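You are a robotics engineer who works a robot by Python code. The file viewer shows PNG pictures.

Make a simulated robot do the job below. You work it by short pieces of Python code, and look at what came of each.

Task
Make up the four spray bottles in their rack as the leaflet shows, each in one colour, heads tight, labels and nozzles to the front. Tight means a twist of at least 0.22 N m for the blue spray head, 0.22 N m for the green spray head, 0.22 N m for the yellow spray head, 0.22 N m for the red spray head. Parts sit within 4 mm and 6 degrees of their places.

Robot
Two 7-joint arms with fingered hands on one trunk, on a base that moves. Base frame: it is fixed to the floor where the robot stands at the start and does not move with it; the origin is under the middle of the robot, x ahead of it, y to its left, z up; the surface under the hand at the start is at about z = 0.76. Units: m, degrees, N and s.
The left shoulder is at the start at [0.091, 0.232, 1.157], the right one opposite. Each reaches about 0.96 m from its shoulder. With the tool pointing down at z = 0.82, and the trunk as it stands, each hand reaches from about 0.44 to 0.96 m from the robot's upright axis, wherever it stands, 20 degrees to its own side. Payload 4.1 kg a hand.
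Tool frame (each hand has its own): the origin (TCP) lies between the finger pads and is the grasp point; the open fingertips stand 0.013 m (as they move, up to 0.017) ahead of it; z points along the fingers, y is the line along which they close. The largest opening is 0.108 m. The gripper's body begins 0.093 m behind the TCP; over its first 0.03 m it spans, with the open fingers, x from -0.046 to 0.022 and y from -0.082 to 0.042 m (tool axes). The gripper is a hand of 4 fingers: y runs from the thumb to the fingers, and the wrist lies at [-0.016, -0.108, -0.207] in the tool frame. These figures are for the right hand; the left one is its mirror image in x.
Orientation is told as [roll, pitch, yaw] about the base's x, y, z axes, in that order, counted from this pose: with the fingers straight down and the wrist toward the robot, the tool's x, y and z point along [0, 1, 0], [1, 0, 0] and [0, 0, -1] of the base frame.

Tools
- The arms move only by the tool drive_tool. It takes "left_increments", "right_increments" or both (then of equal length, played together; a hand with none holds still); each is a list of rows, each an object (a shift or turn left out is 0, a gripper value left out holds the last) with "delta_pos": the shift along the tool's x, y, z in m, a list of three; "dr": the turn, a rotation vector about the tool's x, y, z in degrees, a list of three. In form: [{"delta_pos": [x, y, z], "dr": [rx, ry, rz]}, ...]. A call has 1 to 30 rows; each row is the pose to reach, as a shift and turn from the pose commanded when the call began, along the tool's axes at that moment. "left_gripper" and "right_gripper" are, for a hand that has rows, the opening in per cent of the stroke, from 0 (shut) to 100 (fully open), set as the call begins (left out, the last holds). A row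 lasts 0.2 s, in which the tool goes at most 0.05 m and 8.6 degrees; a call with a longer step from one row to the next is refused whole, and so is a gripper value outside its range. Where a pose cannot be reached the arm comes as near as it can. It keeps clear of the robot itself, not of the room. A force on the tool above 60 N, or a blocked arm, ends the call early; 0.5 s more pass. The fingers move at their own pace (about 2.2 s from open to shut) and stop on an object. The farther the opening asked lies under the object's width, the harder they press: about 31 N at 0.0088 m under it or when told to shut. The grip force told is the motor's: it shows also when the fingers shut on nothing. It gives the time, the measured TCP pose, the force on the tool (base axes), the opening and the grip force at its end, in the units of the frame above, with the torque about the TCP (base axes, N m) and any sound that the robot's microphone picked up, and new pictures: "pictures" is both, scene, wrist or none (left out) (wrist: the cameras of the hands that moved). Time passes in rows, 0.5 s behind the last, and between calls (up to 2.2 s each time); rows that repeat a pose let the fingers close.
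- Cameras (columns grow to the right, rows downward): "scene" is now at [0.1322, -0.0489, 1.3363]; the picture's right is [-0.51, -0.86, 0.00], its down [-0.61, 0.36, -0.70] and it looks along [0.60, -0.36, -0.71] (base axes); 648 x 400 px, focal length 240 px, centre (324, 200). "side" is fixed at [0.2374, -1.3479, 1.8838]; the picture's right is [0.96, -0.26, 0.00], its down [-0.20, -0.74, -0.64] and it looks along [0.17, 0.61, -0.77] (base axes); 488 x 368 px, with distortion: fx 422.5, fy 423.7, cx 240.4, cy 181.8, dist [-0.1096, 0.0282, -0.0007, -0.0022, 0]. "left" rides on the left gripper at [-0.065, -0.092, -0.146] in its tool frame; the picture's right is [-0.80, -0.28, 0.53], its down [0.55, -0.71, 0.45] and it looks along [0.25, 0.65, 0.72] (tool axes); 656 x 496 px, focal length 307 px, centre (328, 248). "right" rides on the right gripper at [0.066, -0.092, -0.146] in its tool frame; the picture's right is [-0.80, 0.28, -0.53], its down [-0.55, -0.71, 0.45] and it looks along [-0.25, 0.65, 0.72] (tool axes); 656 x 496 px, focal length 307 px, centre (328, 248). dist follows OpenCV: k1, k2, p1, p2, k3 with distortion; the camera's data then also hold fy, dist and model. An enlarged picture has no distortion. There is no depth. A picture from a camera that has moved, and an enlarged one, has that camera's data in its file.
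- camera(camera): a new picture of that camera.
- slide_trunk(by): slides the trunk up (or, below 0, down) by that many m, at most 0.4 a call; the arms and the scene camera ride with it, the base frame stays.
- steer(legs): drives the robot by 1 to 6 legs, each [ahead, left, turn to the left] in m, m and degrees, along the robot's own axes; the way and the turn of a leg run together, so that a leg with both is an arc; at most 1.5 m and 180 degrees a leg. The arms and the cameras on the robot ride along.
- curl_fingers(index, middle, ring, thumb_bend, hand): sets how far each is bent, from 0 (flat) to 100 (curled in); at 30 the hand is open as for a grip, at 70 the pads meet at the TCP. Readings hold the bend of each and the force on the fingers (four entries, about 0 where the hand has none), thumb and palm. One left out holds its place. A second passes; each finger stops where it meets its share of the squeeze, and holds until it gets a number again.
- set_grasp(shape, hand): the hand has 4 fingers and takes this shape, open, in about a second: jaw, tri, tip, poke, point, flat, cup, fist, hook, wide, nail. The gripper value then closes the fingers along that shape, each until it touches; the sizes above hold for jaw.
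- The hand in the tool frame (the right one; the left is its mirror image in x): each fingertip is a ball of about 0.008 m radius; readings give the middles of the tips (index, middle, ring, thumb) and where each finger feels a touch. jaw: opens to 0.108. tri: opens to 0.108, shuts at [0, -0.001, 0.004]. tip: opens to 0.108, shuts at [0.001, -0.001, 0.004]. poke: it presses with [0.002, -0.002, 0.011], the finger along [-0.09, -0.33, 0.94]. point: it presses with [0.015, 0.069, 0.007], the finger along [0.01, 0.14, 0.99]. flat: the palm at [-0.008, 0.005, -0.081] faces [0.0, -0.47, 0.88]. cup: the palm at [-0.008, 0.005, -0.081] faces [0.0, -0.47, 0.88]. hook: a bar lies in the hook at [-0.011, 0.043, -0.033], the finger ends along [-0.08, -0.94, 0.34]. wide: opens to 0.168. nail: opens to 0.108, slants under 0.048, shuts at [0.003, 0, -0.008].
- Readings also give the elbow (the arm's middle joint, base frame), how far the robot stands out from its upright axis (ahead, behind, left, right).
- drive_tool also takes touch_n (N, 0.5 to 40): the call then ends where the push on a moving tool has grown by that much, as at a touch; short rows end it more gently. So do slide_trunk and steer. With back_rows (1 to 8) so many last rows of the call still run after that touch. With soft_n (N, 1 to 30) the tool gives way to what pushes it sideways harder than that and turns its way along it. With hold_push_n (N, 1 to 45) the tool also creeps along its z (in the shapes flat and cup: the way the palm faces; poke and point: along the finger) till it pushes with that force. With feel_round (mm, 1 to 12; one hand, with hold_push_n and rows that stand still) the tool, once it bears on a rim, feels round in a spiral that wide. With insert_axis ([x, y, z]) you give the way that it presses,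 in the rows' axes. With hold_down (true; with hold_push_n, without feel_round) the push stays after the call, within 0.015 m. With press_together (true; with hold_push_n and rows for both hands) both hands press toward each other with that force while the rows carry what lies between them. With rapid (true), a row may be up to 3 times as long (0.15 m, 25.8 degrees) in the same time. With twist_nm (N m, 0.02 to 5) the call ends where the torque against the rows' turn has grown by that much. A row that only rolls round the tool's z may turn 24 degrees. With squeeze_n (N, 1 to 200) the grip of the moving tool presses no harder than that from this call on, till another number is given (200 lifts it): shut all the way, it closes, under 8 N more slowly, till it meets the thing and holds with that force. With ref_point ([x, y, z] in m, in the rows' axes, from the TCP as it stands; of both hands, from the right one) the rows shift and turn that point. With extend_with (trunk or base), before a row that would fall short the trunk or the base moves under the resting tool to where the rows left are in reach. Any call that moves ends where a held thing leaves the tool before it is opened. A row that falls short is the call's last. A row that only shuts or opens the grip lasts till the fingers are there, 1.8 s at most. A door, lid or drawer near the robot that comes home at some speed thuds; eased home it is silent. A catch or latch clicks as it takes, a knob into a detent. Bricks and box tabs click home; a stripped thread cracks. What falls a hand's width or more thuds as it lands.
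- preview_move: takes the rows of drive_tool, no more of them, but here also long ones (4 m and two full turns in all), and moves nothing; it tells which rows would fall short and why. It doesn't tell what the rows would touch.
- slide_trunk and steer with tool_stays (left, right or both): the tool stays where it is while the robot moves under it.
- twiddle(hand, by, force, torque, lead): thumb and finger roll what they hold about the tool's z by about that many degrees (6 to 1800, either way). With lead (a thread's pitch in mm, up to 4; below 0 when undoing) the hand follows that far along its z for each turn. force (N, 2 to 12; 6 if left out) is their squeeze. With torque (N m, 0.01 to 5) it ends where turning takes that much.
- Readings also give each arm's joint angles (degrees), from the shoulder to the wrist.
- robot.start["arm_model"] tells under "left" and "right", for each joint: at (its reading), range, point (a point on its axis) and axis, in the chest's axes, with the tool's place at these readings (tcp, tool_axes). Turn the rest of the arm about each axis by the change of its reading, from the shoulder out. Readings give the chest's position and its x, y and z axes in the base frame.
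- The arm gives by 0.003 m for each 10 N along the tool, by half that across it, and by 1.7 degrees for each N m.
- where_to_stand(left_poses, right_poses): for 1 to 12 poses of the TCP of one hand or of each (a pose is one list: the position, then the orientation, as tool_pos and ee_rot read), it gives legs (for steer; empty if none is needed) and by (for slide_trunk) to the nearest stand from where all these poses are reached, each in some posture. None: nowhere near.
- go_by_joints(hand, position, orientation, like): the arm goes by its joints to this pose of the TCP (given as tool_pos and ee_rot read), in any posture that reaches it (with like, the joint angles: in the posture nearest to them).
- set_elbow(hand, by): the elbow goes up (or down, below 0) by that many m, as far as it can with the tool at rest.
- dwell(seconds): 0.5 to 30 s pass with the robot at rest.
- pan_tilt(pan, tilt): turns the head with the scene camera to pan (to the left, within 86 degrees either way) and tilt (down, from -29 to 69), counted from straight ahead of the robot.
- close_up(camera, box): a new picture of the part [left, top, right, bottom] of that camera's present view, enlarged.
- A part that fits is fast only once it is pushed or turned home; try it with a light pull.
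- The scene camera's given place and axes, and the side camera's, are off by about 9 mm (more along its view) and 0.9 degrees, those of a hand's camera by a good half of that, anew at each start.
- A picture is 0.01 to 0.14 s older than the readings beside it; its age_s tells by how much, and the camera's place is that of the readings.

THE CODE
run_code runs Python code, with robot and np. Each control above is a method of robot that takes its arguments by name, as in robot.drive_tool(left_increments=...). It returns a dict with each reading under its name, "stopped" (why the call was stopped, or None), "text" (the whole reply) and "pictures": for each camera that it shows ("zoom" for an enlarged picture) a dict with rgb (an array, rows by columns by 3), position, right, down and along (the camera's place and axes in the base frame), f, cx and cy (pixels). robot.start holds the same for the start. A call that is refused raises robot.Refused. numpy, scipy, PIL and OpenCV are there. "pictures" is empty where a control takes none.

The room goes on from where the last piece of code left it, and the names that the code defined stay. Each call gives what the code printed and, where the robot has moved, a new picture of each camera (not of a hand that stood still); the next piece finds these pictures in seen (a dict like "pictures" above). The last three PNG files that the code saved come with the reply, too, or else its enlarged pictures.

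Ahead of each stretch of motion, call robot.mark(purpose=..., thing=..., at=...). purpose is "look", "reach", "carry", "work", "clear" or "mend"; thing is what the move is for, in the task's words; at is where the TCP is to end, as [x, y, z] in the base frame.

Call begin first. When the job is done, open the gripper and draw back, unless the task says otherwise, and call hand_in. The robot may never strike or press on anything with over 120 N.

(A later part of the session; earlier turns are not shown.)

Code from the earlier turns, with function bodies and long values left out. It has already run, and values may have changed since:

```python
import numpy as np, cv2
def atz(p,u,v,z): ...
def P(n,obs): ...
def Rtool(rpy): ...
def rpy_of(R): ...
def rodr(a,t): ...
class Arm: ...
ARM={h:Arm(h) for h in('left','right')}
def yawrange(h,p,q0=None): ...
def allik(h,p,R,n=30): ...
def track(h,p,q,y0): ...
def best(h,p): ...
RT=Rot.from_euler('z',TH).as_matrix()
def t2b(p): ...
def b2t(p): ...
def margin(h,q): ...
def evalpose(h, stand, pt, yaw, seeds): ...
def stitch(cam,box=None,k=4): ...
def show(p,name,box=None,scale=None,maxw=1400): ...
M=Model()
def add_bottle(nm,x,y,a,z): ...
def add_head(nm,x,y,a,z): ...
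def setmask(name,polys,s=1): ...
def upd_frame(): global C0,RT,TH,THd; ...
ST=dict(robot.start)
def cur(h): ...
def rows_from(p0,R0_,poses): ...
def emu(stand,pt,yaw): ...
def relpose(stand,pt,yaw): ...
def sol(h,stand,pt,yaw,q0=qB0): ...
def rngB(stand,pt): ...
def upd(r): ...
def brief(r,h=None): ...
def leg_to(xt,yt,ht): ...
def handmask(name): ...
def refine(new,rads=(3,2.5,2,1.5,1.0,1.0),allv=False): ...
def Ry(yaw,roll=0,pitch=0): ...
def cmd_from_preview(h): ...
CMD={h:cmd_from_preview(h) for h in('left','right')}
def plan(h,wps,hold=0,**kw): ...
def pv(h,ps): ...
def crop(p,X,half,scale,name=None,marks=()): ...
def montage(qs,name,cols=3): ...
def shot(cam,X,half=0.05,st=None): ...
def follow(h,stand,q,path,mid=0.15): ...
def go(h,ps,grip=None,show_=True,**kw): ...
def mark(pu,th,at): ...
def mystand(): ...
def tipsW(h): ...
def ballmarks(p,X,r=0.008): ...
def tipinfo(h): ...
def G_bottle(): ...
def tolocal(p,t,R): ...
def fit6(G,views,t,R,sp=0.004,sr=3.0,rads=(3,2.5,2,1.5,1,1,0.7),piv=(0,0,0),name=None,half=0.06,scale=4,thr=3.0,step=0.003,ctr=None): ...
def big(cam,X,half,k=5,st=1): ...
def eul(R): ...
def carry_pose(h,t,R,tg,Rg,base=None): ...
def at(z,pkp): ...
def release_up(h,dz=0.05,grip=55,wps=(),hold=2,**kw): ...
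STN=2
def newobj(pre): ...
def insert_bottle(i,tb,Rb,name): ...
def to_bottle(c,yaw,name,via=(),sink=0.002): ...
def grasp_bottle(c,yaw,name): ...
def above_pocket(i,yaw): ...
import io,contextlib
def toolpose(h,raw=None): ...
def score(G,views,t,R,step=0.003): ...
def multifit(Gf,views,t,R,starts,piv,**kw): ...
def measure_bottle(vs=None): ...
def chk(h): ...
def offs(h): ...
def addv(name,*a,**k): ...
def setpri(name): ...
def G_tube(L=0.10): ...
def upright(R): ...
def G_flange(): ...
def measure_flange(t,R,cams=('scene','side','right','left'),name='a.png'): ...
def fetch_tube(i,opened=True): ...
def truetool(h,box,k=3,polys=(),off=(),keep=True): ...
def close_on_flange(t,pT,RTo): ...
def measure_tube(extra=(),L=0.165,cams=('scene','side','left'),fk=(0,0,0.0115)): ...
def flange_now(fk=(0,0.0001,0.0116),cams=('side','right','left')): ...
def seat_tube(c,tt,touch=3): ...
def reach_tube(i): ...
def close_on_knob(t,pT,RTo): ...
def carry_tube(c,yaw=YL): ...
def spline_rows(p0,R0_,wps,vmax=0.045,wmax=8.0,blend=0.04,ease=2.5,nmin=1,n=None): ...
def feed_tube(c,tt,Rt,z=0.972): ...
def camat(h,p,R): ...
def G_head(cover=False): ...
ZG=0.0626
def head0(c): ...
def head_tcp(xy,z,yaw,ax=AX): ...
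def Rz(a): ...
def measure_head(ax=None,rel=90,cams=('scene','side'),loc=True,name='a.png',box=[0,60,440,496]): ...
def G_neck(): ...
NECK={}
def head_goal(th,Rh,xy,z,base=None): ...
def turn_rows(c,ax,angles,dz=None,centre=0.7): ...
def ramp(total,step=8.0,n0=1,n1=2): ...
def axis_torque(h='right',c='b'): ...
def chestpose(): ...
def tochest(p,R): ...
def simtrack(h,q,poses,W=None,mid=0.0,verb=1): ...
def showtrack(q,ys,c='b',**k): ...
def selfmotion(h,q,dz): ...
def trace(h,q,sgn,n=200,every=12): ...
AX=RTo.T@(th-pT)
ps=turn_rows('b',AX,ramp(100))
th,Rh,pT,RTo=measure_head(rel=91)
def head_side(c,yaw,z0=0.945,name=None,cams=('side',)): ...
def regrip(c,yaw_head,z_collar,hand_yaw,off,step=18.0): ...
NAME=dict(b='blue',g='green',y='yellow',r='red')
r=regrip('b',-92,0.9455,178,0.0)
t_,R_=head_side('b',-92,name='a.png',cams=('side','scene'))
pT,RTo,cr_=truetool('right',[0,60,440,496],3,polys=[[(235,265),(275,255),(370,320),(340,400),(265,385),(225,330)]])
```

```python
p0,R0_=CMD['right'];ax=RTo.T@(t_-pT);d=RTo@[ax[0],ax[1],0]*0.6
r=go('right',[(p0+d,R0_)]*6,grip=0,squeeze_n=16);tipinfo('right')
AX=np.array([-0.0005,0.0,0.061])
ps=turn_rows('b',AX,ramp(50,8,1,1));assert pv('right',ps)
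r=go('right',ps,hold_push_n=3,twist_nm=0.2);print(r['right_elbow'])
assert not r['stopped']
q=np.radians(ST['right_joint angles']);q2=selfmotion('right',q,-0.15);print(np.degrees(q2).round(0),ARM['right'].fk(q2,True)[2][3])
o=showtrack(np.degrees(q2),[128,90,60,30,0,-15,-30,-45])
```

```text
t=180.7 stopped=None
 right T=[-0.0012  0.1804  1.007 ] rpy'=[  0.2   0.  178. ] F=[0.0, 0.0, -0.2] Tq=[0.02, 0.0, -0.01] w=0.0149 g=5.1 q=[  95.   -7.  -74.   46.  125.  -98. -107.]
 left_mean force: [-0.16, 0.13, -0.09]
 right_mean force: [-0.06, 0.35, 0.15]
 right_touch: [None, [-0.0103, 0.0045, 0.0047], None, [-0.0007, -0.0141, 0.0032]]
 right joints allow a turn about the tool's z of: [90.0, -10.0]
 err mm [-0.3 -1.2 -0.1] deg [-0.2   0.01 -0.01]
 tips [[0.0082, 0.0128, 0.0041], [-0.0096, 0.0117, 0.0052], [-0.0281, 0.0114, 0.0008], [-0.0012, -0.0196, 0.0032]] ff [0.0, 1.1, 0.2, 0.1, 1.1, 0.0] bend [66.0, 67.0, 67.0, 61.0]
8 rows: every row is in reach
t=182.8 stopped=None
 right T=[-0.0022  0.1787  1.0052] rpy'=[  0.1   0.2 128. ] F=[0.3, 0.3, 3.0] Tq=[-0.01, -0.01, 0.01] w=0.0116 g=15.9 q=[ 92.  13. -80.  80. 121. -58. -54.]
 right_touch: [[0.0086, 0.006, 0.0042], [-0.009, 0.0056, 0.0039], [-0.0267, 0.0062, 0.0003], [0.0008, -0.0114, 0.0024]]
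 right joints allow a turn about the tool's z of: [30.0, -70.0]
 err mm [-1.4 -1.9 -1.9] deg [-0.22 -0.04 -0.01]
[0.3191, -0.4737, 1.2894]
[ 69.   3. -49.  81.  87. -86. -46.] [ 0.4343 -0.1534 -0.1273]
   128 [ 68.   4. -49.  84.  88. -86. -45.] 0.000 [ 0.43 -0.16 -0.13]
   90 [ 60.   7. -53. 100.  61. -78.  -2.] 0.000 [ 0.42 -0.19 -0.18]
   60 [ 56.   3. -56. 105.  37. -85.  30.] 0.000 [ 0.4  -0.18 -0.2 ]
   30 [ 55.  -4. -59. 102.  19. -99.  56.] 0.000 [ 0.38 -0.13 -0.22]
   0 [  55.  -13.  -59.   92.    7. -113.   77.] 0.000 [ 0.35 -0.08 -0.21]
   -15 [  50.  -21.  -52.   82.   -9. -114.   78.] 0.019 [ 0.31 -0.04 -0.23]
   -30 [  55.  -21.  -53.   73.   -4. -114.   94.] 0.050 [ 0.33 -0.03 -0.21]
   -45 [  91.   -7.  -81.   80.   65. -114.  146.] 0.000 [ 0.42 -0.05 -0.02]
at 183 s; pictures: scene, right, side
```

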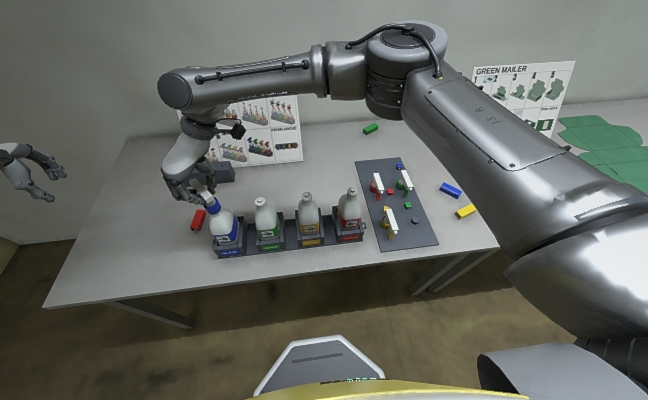

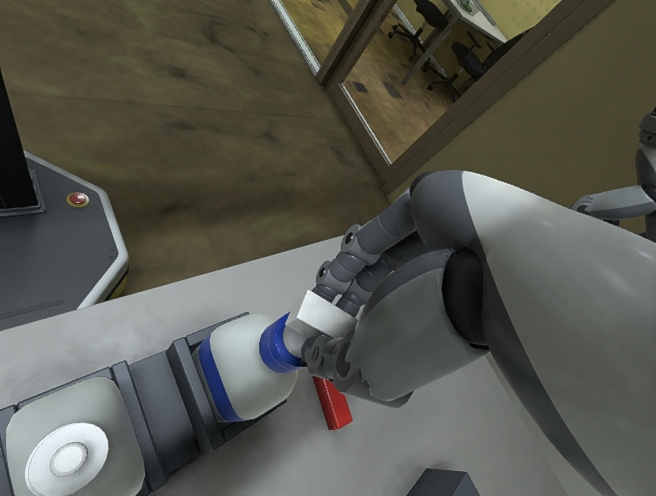

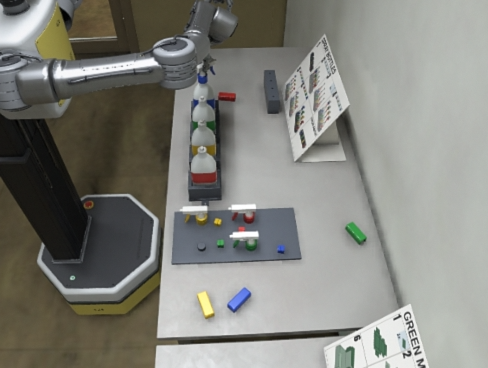

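```python
for dz in(0,-0.06):
    q2=selfmotion('right',q,dz) if dz else q;print(dz);o=showtrack(np.degrees(q2),[128,105,90,75,60,30,0,-15,-30,-45])
```

```text
0
   128 [ 92.  14. -80.  82. 121. -57. -54.] 0.000 [ 0.47 -0.18  0.02]
   105 [ 99.  19. -93.  95. 111. -34. -21.] 0.000 [ 0.47 -0.19  0.08]
   90 [ 112.   17. -111.  102.   94.  -13.   16.] 0.000 [ 0.45 -0.16  0.15]
   75 [ 104.   20. -106.  105.   59.  -25.   55.] 0.000 [ 0.46 -0.19  0.1 ]
   60 [  99.   19. -101.  107.   50.  -40.   73.] 0.000 [ 0.47 -0.2   0.08]
   30 [ 98.  14. -98. 108.  48. -64. 101.] 0.000 [ 0.46 -0.16  0.06]
   0 [100.   6. -95. 101.  57. -84. 123.] 0.000 [ 0.45 -0.11  0.05]
   -15 [100.   2. -93.  96.  63. -92. 132.] 0.000 [ 0.44 -0.09  0.04]
   -30 [100.  -2. -90.  89.  70. -99. 141.] 0.000 [ 0.43 -0.06  0.04]
   -45 [  99.   -6.  -88.   81.   76. -105.  150.] 0.000 [ 0.42 -0.04  0.03]
-0.06
   128 [ 82.  12. -68.  83. 107. -67. -48.] 0.000 [ 0.46 -0.18 -0.04]
   105 [ 82.  18. -74.  96.  92. -53. -15.] 0.000 [ 0.47 -0.22 -0.03]
   90 [ 82.  19. -78. 102.  76. -49.  10.] 0.000 [ 0.47 -0.23 -0.03]
   75 [ 80.  19. -78. 105.  60. -54.  33.] 0.000 [ 0.47 -0.23 -0.05]
   60 [ 78.  16. -78. 107.  49. -63.  52.] 0.000 [ 0.46 -0.22 -0.06]
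   30 [ 77.  10. -78. 106.  38. -84.  81.] 0.000 [ 0.45 -0.18 -0.08]
   0 [  77.    1.  -76.   98.   37. -104.  104.] 0.000 [ 0.44 -0.12 -0.1 ]
   -15 [  76.   -4.  -74.   92.   38. -113.  114.] 0.000 [ 0.43 -0.1  -0.1 ]
   -30 [  84.   -5.  -78.   87.   52. -114.  132.] 0.000 [ 0.43 -0.07 -0.06]
   -45 [  91.   -7.  -81.   80.   65. -113.  146.] 0.000 [ 0.42 -0.05 -0.02]
at 183 s; pictures: none, as the robot has not moved
```

```python
r=upd(robot.set_elbow(hand='right',by=-0.055));print(r['right_joint angles'],r['right_elbow'])
CMD['right']=cmd_from_preview('right')
ps=turn_rows('b',AX,ramp(158,8,1,2));assert pv('right',ps)
mark('work','blue spray head',ps[-1][0]);r=go('right',ps,hold_push_n=3,twist_nm=0.2);chk('right');tipinfo('right')
yh=rpy_of(RT.T@cur('right')[1])[2]+90;t_,R_=head_side('b',yh,name='a.png')
```

```text
[83.9, 11.3, -70.3, 80.9, 109.3, -65.9, -49.7] [0.3168, -0.4816, 1.2393]
22 rows: every row is in reach
t=188.6 stopped=None
 right T=[-0.0004  0.1794  1.0039] rpy'=[ -0.   -0.1 -30.1] F=[0.1, -1.1, 1.9] Tq=[0.02, 0.04, 0.07] w=0.0118 g=16.0 q=[  81.   -5.  -77.   90.   49. -117.  132.]
 right_touch: [[0.0084, 0.0055, 0.0041], [-0.0089, 0.0063, 0.0039], [-0.0269, 0.0067, 0.0], [0.0002, -0.012, 0.0028]]
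 right joints allow a turn about the tool's z of: [50.0, -220.0]
 err mm [-0.4 -1.5 -1. ] deg [-0.06 -0.09 -0.11]
 cam-cmd [-1.5 -2.   0.4] [-0.02  0.18 -0.02] read-cmd [-0.4 -1.2  0.1] [-0.05 -0.09 -0.1 ]
 tips [[0.0091, 0.0111, 0.004], [-0.0091, 0.0117, 0.0037], [-0.0275, 0.0116, 0.0006], [0.0002, -0.0175, 0.0029]] ff [9.0, 4.4, 3.0, 0.0, 15.7, 0.0] bend [68.0, 67.0, 67.0, 63.0]
head b [-0.0015  0.1805  0.9457] [ 0.33  0.42 60.04]
at 189 s; pictures: scene, right, side, a.png
```

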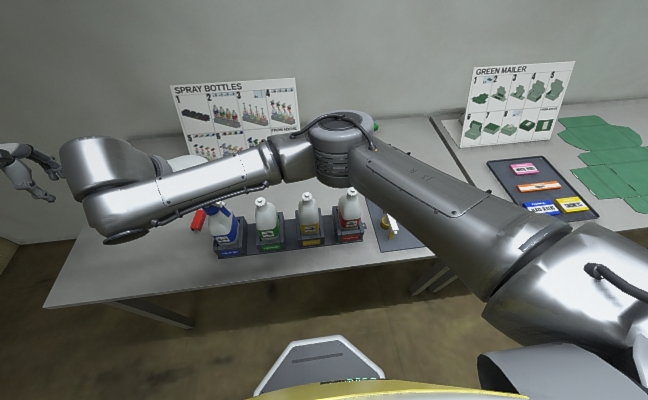

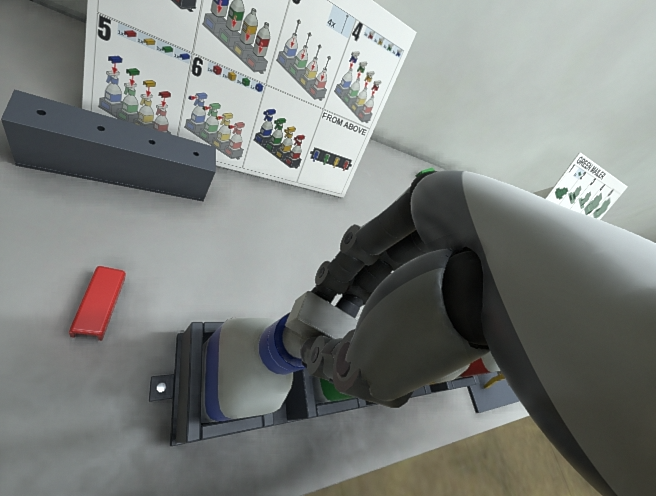

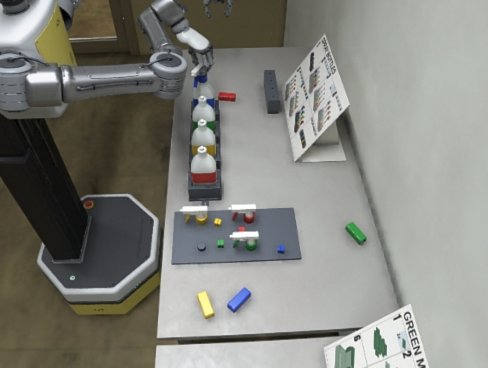

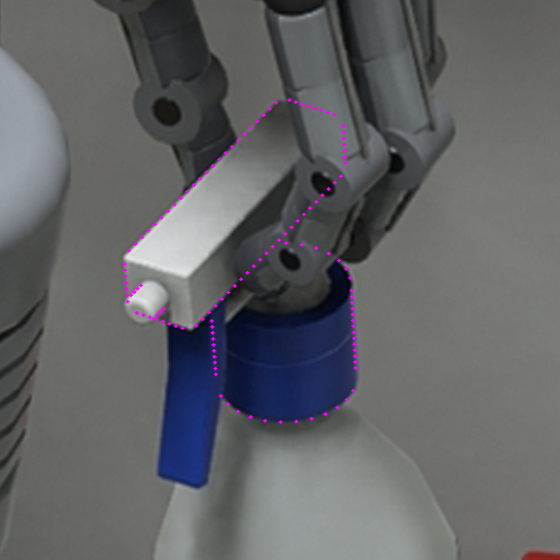

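```python
pT,RTo,cr_=truetool('right',[0,60,440,496],3,polys=[[(285,290),(310,280),(370,320),(340,400),(255,375),(255,320)]])
vs=[cr_,big('side',t_,0.1,6,STN)]
th,Rh=multifit(G_head,vs,t_,R_,[(0,0,dz,0,0,0) for dz in(-3,-1.5,0)],piv=(0,0,0),sp=0.002,sr=(1,1,3),rads=(2,1.5,1,0.7),name='a.png',half=0.07,scale=6,ctr=(0,0,0.02))
print('collar',b2t(th),eul(Rh),'in tool',RTo.T@(th-pT))
tb,Rb=multifit(G_bottle,vs,M.X('pk0'),RT,[(0,0,0,0,0,a) for a in(-2,0,2)],piv=(0,0,0),sp=(0.001,0.001,0.001),sr=(0.7,0.7,2),rads=(2,1.5,1,0.7),name='b.png',half=0.1,scale=4,ctr=(0,0,0.12));print('bottle',b2t(tb),eul(Rb))
```

```text
located right23 n 161 off mm [-1.1 -1.5 -0.6] true-cmd [0.2 0.1 0.8] sd [0.3 0.4 0.3]
 scores [108, 107, 93]
 fit n [61, 92] med 0.59 shift mm [ 0. -0.  0.] rot [-0.  -0.   0.1] sd [0.1 0.2 0.1] [0.2 0.2 0.3]
collar [-0.0011  0.182   0.9436] [-0.82  0.86 60.52] in tool [ 0.0005 -0.0017  0.0609]
 scores [51, 50, 49]
 fit n [42, 41] med 0.64 shift mm [ 0.1 -0.3  0. ] rot [-0.1  0.  -0.1] sd [0.9 0.4 0.2] [0.2 0.3 0.5]
bottle [0.0001 0.1789 0.7684] [-1.07 -0.17 -1.1 ]
at 189 s; pictures: a.png, b.png
```

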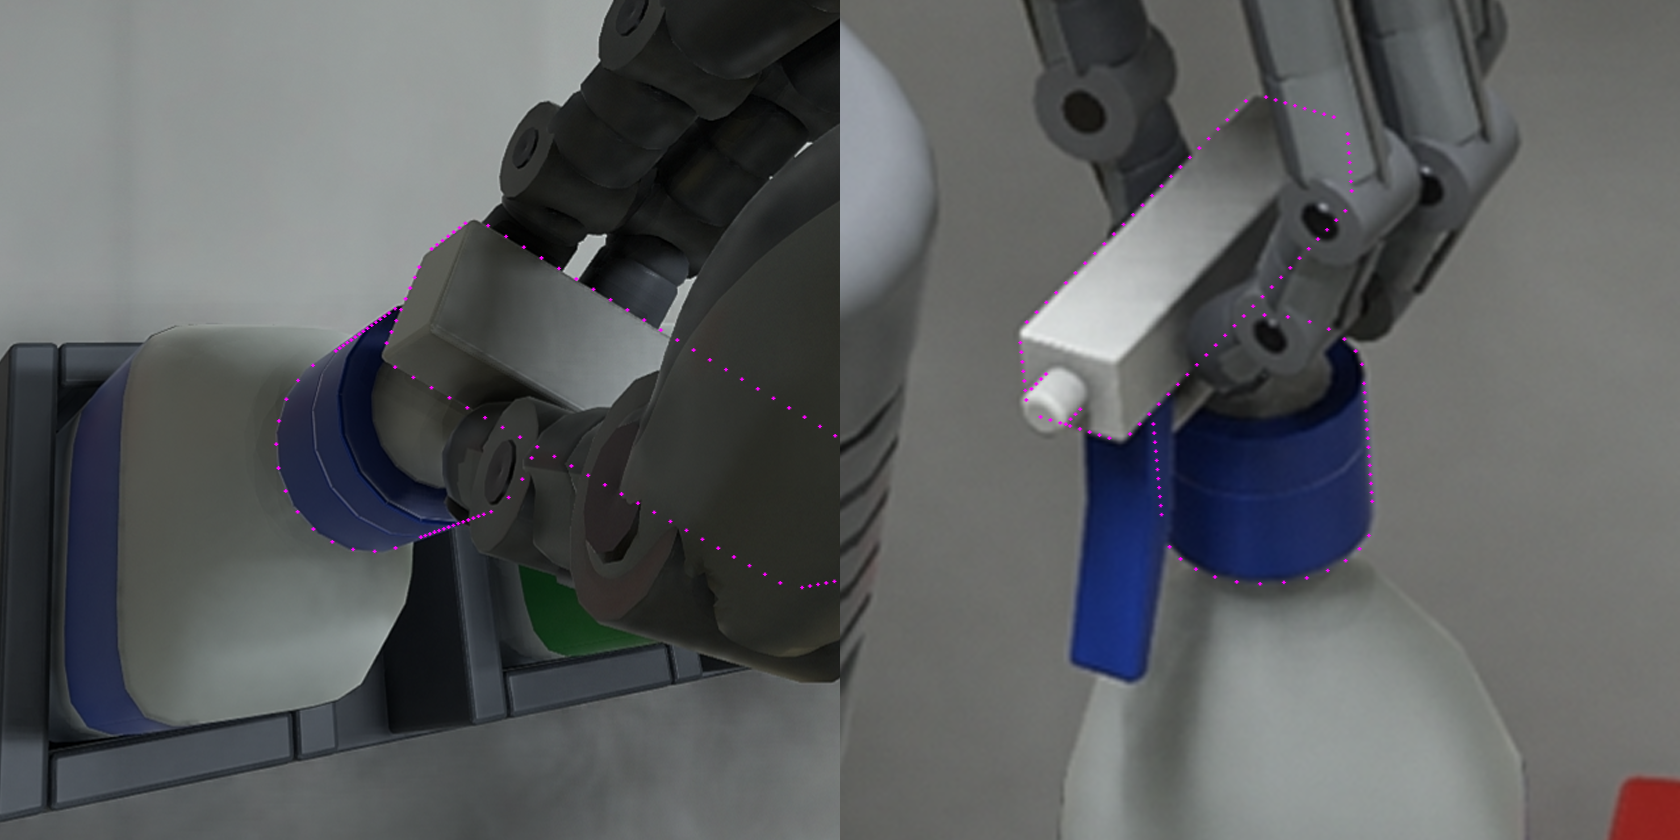

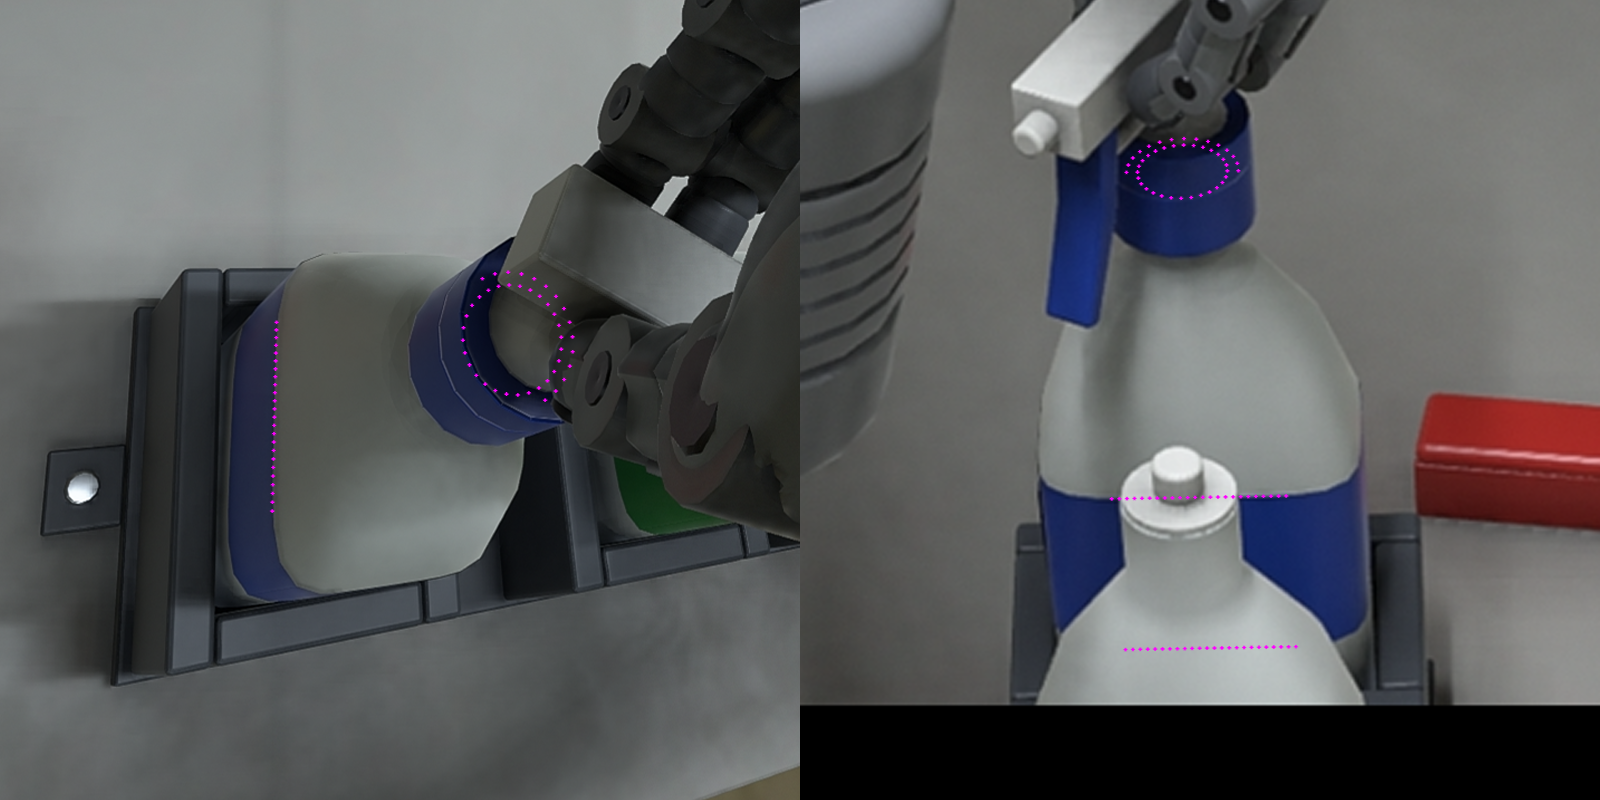

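```python
def regrip(c,yaw_head,z_collar,hand_yaw,off,step=17.0):
    p0,R0_=CMD['right'];y0=rpy_of(RT.T@R0_)[2];y0=hand_yaw-((hand_yaw-y0)%360)
    tgt=np.array([NECK[c][0],NECK[c][1],z_collar+ZG-0.0005])+Rz(yaw_head)@[-off,0,0];top=tgt+[0,0,0.028]
    ps=[CMD['right']]*2+[(p0+[0,0,0.008],R0_),((p0+top)/2+[0,0,0.008],Ry(y0+2)),(top,Ry(y0+8))]
    ps+=[(top,Ry(y0+8+a)) for a in ramp(hand_yaw-y0-8,step,1,2)]
    ps+=[(top+(tgt-top)*u,Ry(hand_yaw)) for u in(0.3,0.7,0.93,1)]
    assert pv('right',ps);mark('work',NAME[c]+' spray head',tgt);r=go('right',ps,grip=36);chk('right');print(r['right_elbow']);return r
r=regrip('b',60.5,0.9432,150.5,0.012)
t_,R_=head_side('b',60.5,z0=0.9432,name='a.png',cams=('side','scene'))
pT,RTo,cr_=truetool('right',[0,60,440,496],3,polys=[[(235,265),(275,255),(370,320),(340,400),(265,385),(225,330)]]);print('axis in tool',RTo.T@(t_-pT))
o=showtrack(ST['right_joint angles'],[150,130,110,100,90,80,70])
```

```text
21 rows: every row is in reach
t=194.8 stopped=None
 right T=[-0.0066  0.1698  1.0061] rpy'=[  0.   -0.1 150.5] F=[0.6, 0.1, 0.0] Tq=[0.02, 0.0, 0.02] w=0.0395 g=0.2 q=[ 90.   7. -73.  70. 122. -78. -76.]
 right joints allow a turn about the tool's z of: [50.0, -70.0]
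 err mm [-0.5 -0.2  0.8] deg [ 0.05  0.09 -0.01]
 cam-cmd [-0.9  0.7  0.9] [ 0.05 -0.    0.08] read-cmd [-0.5 -0.2  0.8] [ 0.05  0.09 -0.01]
[0.3183, -0.4446, 1.2615]
head b [-0.0003  0.1811  0.9429] [ 0.41 -0.17 60.93]
 located right24 n 135 off mm [-0.6  1.1 -0.5] true-cmd [0.2 0.4 0.4] sd [0.4 0.3 0.4]
axis in tool [-0.012   0.0004  0.0629]
   150 [ 89.   7. -73.  70. 122. -78. -76.] 0.000 [ 0.46 -0.14  0.  ]
   130 [ 90.  14. -77.  82. 119. -61. -54.] 0.000 [ 0.47 -0.18  0.01]
   110 [ 94.  19. -85.  94. 109. -42. -27.] 0.000 [ 0.47 -0.2   0.04]
   100 [ 98.  20. -92.  99. 101. -33.  -8.] 0.000 [ 0.47 -0.2   0.07]
   90 [101.  21. -99. 103.  85. -26.  17.] 0.000 [ 0.46 -0.2   0.09]
   80 [ 99.  21. -99. 106.  68. -30.  40.] 0.000 [ 0.47 -0.21  0.08]
   70 [ 96.  21. -96. 107.  57. -38.  55.] 0.000 [ 0.47 -0.21  0.06]
at 195 s; pictures: scene, right, side, a.png
```

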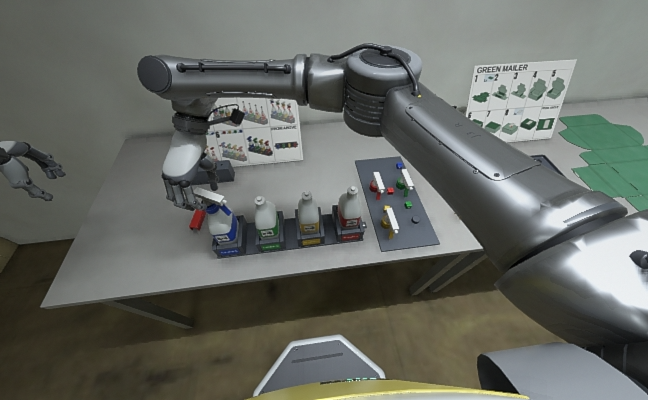

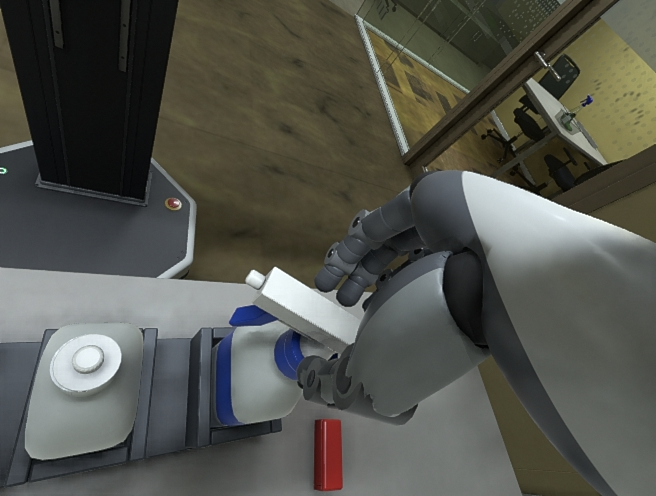

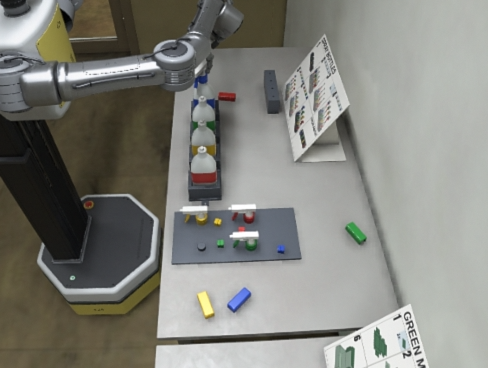

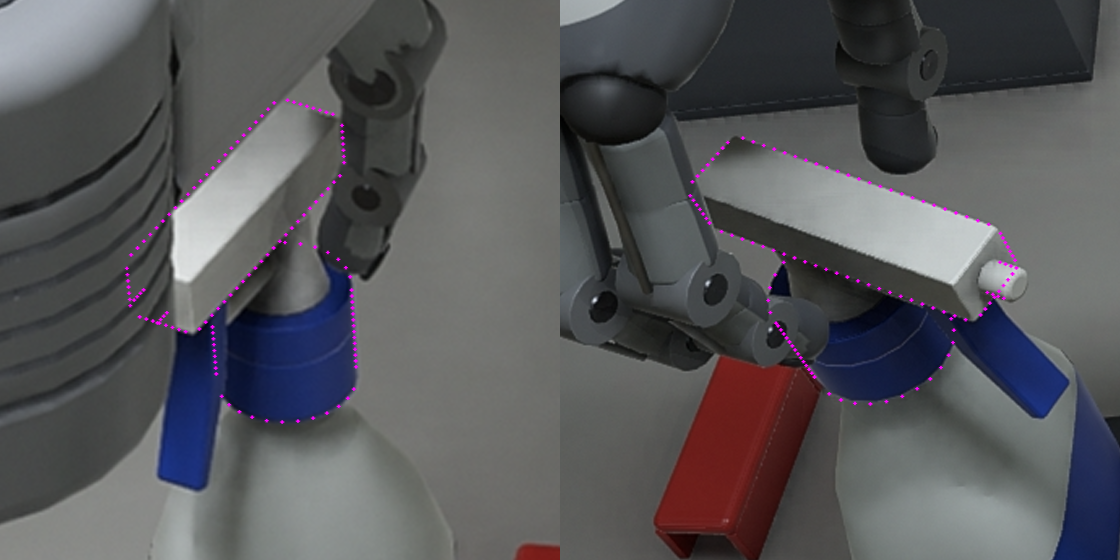

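```python
r=upd(robot.set_elbow(hand='right',by=-0.05));print(r['right_joint angles'],r['right_elbow']);CMD['right']=cmd_from_preview('right')
r=go('right',[CMD['right']]*7,grip=0,squeeze_n=25);tipinfo('right')
AX=np.array([-0.012,-0.001,0.0625])
ang=np.cumsum([3,6,6,6,6,5,4,3,3,3,3,3,2,2,2,2,2.]);print(ang[-1])
ps=turn_rows('b',AX,ang);assert pv('right',ps)
mark('work','blue spray head',ps[-1][0]);r=go('right',ps,hold_push_n=3,twist_nm=0.13);chk('right');tipinfo('right');print('axis torque',axis_torque())
yh=rpy_of(RT.T@cur('right')[1])[2]-90;t_,R_=head_side('b',yh,z0=0.9425,name='a.png',cams=('side','scene'))
```

```text
[81.7, 4.6, -62.4, 70.9, 110.1, -85.6, -71.5] [0.3136, -0.443, 1.2177]
t=198.6 stopped=None
 right T=[-0.0066  0.1698  1.0062] rpy'=[  0.   -0.1 150.6] F=[-1.0, 0.6, -0.6] Tq=[-0.01, 0.02, 0.03] w=0.0101 g=25.3 q=[ 82.   5. -62.  71. 110. -86. -72.]
 left_mean force: [0.06, 0.05, 0.05]
 right_mean force: [-0.06, -0.02, 0.21]
 right_touch: [[0.0077, 0.0064, 0.0038], [-0.0101, 0.006, 0.0053], [-0.0273, 0.0064, 0.0005], [-0.0001, -0.0116, 0.0036]]
 right joints allow a turn about the tool's z of: [220.0, -70.0]
 err mm [-0.8 -0.6  1.1] deg [0.03 0.08 0.09]
 tips [[0.0069, 0.0114, 0.0042], [-0.0107, 0.0119, 0.0046], [-0.0287, 0.0107, -0.0003], [-0.0001, -0.0175, 0.0028]] ff [13.5, 8.4, 2.5, 0.0, 24.2, 0.1] bend [68.0, 67.0, 68.0, 63.0]
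61.0
17 rows: every row is in reach
t=202.5 stopped=None
 right T=[-0.0133  0.1802  1.0058] rpy'=[-0.2  0.1 89.4] F=[0.3, 1.3, 4.7] Tq=[0.0, 0.03, 0.03] w=0.0102 g=25.1 q=[ 75.  16. -71. 102.  70. -58.   9.]
 right_touch: [[0.008, 0.0078, 0.0039], [-0.0103, 0.0061, 0.0037], [-0.0273, 0.0054, 0.0], [-0.0008, -0.0116, 0.0029]]
 right joints allow a turn about the tool's z of: [160.0, -120.0]
 err mm [-1.5 -1.3  0.7] deg [-0.11 -0.19 -0.11]
 cam-cmd [ 1.3 -0.2  2.7] [-0.23 -0.21 -0.04] read-cmd [-0.3 -0.8  2.5] [-0.11 -0.18 -0.11]
 tips [[0.0069, 0.0114, 0.0042], [-0.0094, 0.0105, 0.0045], [-0.028, 0.0109, -0.0011], [-0.0001, -0.0175, 0.0028]] ff [12.8, 9.0, 2.6, 0.1, 23.8, 0.1] bend [68.0, 68.0, 69.0, 63.0]
axis torque 0.030412119936576294
head b [-0.0006  0.1793  0.9426] [ 0.53 -0.14 -2.69]
at 203 s; pictures: scene, right, side, a.png
```

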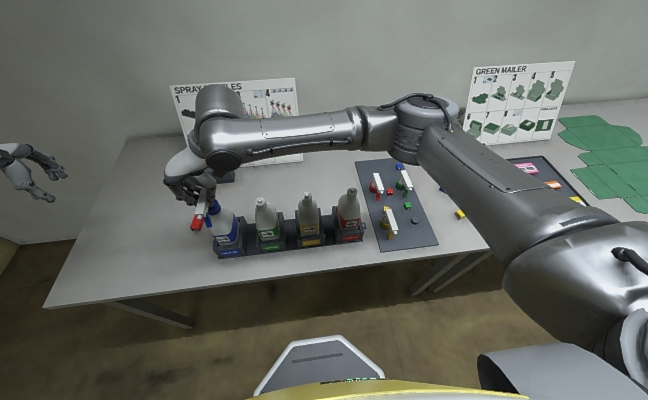

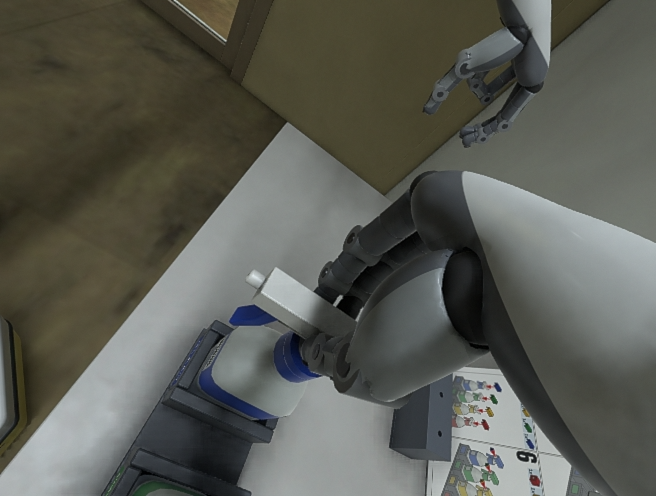

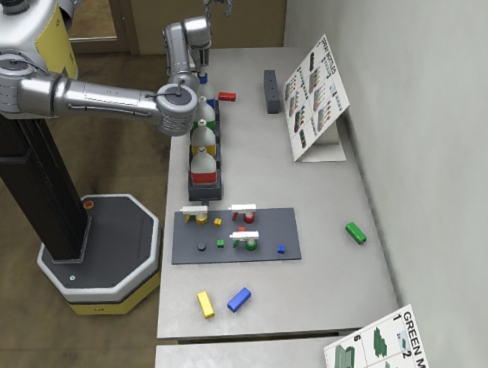

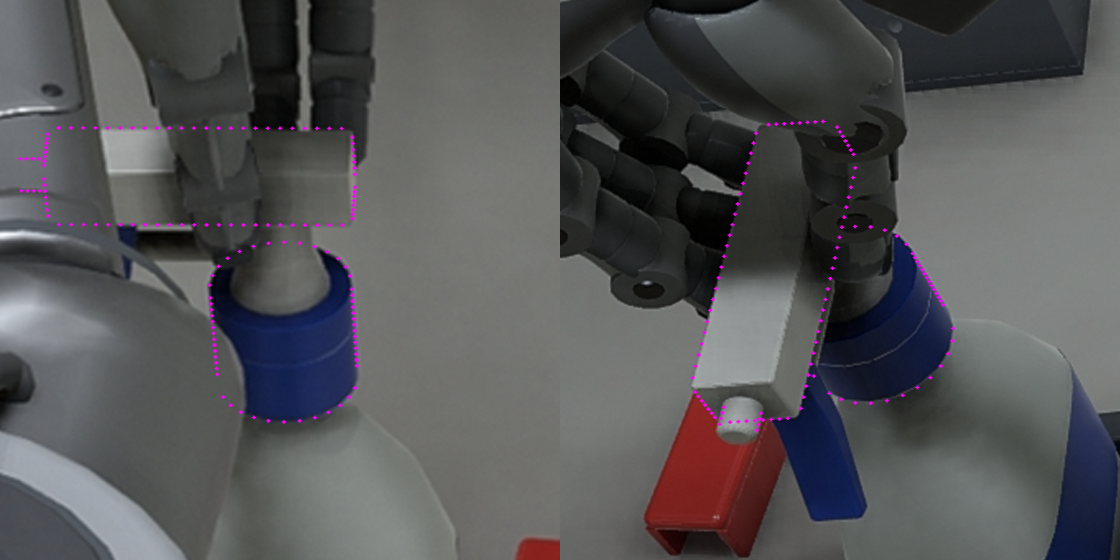

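```python
ang=np.cumsum([2,3,3,4]+[6]*16+[5,4,2.]);print(ang[-1])
ps=turn_rows('b',AX,ang);assert pv('right',ps)
mark('work','blue spray head',ps[-1][0]);r=go('right',ps,hold_push_n=3,twist_nm=0.13);chk('right');tipinfo('right');print('axis torque',axis_torque())
th,Rh,pT,RTo=measure_head(rel=92,cams=('side',))
```

```text
119.0
23 rows: every row is in reach
t=207.6 stopped=None
 right T=[0.0063 0.1912 1.0043] rpy'=[  0.1  -0.2 -29.6] F=[0.9, -1.1, -0.1] Tq=[0.0, -0.03, 0.03] w=0.0098 g=24.9 q=[  80.   -7.  -75.   86.   45. -117.  128.]
 right_touch: [[0.0078, 0.007, 0.0033], [-0.0086, 0.0059, 0.0038], [-0.028, 0.0048, -0.0004], [-0.0011, -0.0125, 0.003]]
 right joints allow a turn about the tool's z of: [50.0, -210.0]
 err mm [-0.1  0.9  1. ] deg [ 0.01 -0.22 -0.11]
 cam-cmd [-0.8 -0.5  0.4] [ 0.14  0.07 -0.04] read-cmd [-0.   0.7  0.7] [ 0.01 -0.23 -0.11]
 tips [[0.0069, 0.0114, 0.0042], [-0.008, 0.0118, 0.0044], [-0.028, 0.0109, -0.0011], [-0.0001, -0.0175, 0.0028]] ff [11.8, 9.9, 2.9, 0.0, 24.1, 0.0] bend [67.0, 68.0, 69.0, 63.0]
axis torque 0.03037211993657629
 located right25 n 159 off mm [-0.9 -1.4 -0.2] true-cmd [0.9 1.  0.6] sd [0.3 0.4 0.3]
 scores [124, 124, 123, 123, 123]
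 fit n [72, 103] med 0.55 shift mm [ 0. -0. -0.] rot [-0.   0.  -0.1] sd [0.1 0.1 0.1] [0.2 0.2 0.2]
collar [-0.0006  0.1818  0.9419] [   0.63   -1.   -121.3 ] in tool [-0.0125 -0.002   0.0623]
at 208 s; pictures: scene, right, side, a.png
```

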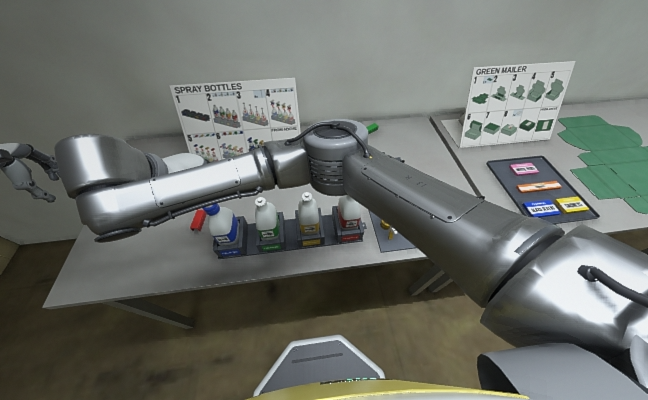

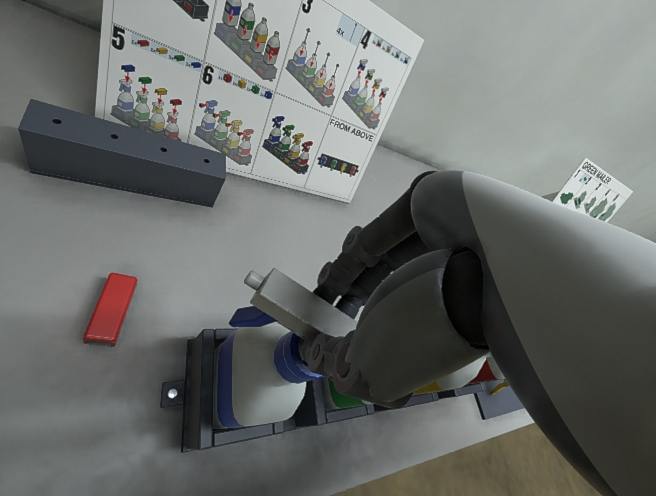

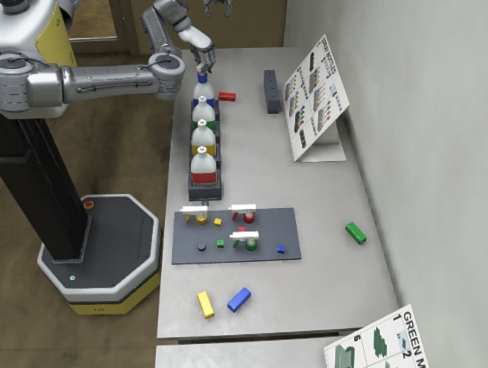

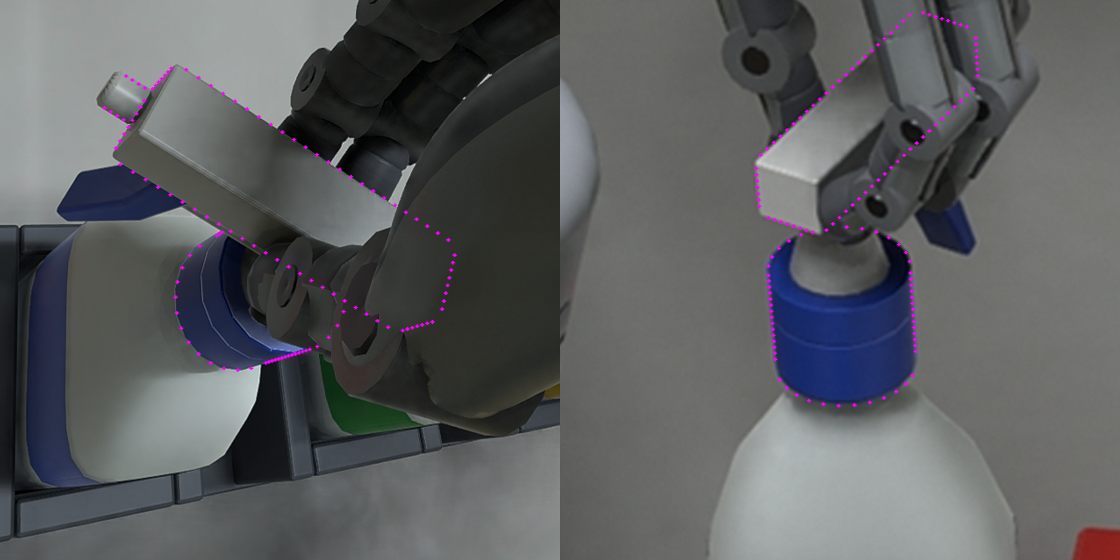

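```python
def elbow_fix(zrel=-0.04):
    z=ST['right_elbow'][2]-ST['chest position'][2]
    if z>zrel+0.015:
        r=upd(robot.set_elbow(hand='right',by=float(zrel-z)));print(' elbow',r['right_joint angles'],r['right_elbow']);CMD['right']=cmd_from_preview('right')
def minj6(ps):
    o=simtrack('right',np.radians(ST['right_joint angles']),ps);j=max(x[0][5] for x in o);print(' sim: j6 max',round(j),'err',round(max(x[1] for x in o),4));return j
r=regrip('b',-121.3,0.9415,148.7,0.0)
AX=np.array([0,-0.001,0.0625]);ps=turn_rows('b',AX,ramp(178,8,1,2))
if minj6(ps)>-30:elbow_fix()
r=go('right',[CMD['right']]*6,grip=0,squeeze_n=16,show_=False);tipinfo('right')
ps=turn_rows('b',AX,ramp(178,8,1,2));assert pv('right',ps)
r=go('right',ps,hold_push_n=3,twist_nm=0.13);chk('right');tipinfo('right');print('axis torque',axis_torque())
th,Rh,pT,RTo=measure_head(rel=-90,cams=('side',))
```

```text
21 rows: every row is in reach
t=213.3 stopped=None
 right T=[-0.0001  0.1809  1.004 ] rpy'=[  0.2  -0.1 148.7] F=[-1.0, 0.1, 0.7] Tq=[0.0, -0.02, 0.04] w=0.0392 g=0.1 q=[ 89.   5. -72.  66. 121. -78. -75.]
 right joints allow a turn about the tool's z of: [50.0, -40.0]
 err mm [0.  0.5 0.4] deg [-0.12  0.19 -0.01]
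 cam-cmd [-0.6  0.9 -0.9] [-0.2   0.11  0.18] read-cmd [0.  0.5 0.4] [-0.12  0.19 -0.01]
[0.3159, -0.4303, 1.2578]
 sim: j6 max -28 err 0.0
 elbow [83.7, 3.4, -64.0, 67.2, 111.9, -84.0, -72.3] [0.3138, -0.4314, 1.2256]
 tips [[0.0092, 0.011, 0.0056], [-0.0097, 0.0122, 0.0041], [-0.0281, 0.011, 0.0011], [-0.0001, -0.0171, 0.0043]] ff [10.1, 3.5, 2.9, 0.0, 16.5, 0.0] bend [67.0, 67.0, 68.0, 64.0]
24 rows: every row is in reach
t=222.2 stopped=stopped in row 24 (right hand): the torque grew by the amount asked; the commanded pose is now the measured one
 right T=[-0.0001  0.1813  1.0031] rpy'=[  0.1   0.  -24.9] F=[0.4, -0.1, 0.2] Tq=[0.0, 0.02, 0.14] w=0.0098 g=16.1 q=[  80.   -4.  -77.   92.   46. -115.  127.]
 right_touch: [[0.0077, 0.0056, 0.0051], [-0.009, 0.0061, 0.004], [-0.0265, 0.0065, 0.0002], [-0.0001, -0.0121, 0.0028]]
 right joints allow a turn about the tool's z of: [50.0, -220.0]
 stopped in row 24 (right hand): the torque grew by the amount asked; the commanded pose is now the measured one
 err mm [-1.1  1.6 -0.5] deg [ 0.09 -0.04  4.39]
 cam-cmd [-0.  -0.7  0.7] [0.05 0.36 0.27] read-cmd [-0.5  0.8  1.3] [0.05 0.29 0.16]
 tips [[0.0074, 0.0112, 0.0054], [-0.0084, 0.0119, 0.0034], [-0.0269, 0.012, 0.0002], [0.0001, -0.0172, 0.0028]] ff [8.8, 4.9, 2.9, 0.0, 16.1, 0.0] bend [68.0, 67.0, 67.0, 64.0]
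axis torque 0.14014477898409106
 located right26 n 175 off mm [-0.7 -0.8  1. ] true-cmd [ 1.3 -0.1 -0.1] sd [0.3 0.4 0.3]
 scores [102, 101, 101, 101, 92]
 fit n [60, 91] med 0.72 shift mm [-0.   0.1  0.2] rot [-0.  -0.   0.2] sd [0.1 0.1 0.2] [0.2 0.2 0.3]
collar [-0.0003  0.182   0.9408] [-0.65  1.06 66.61] in tool [ 0.0006 -0.0024  0.061 ]
at 222 s; pictures: scene, right, side, a.png
```

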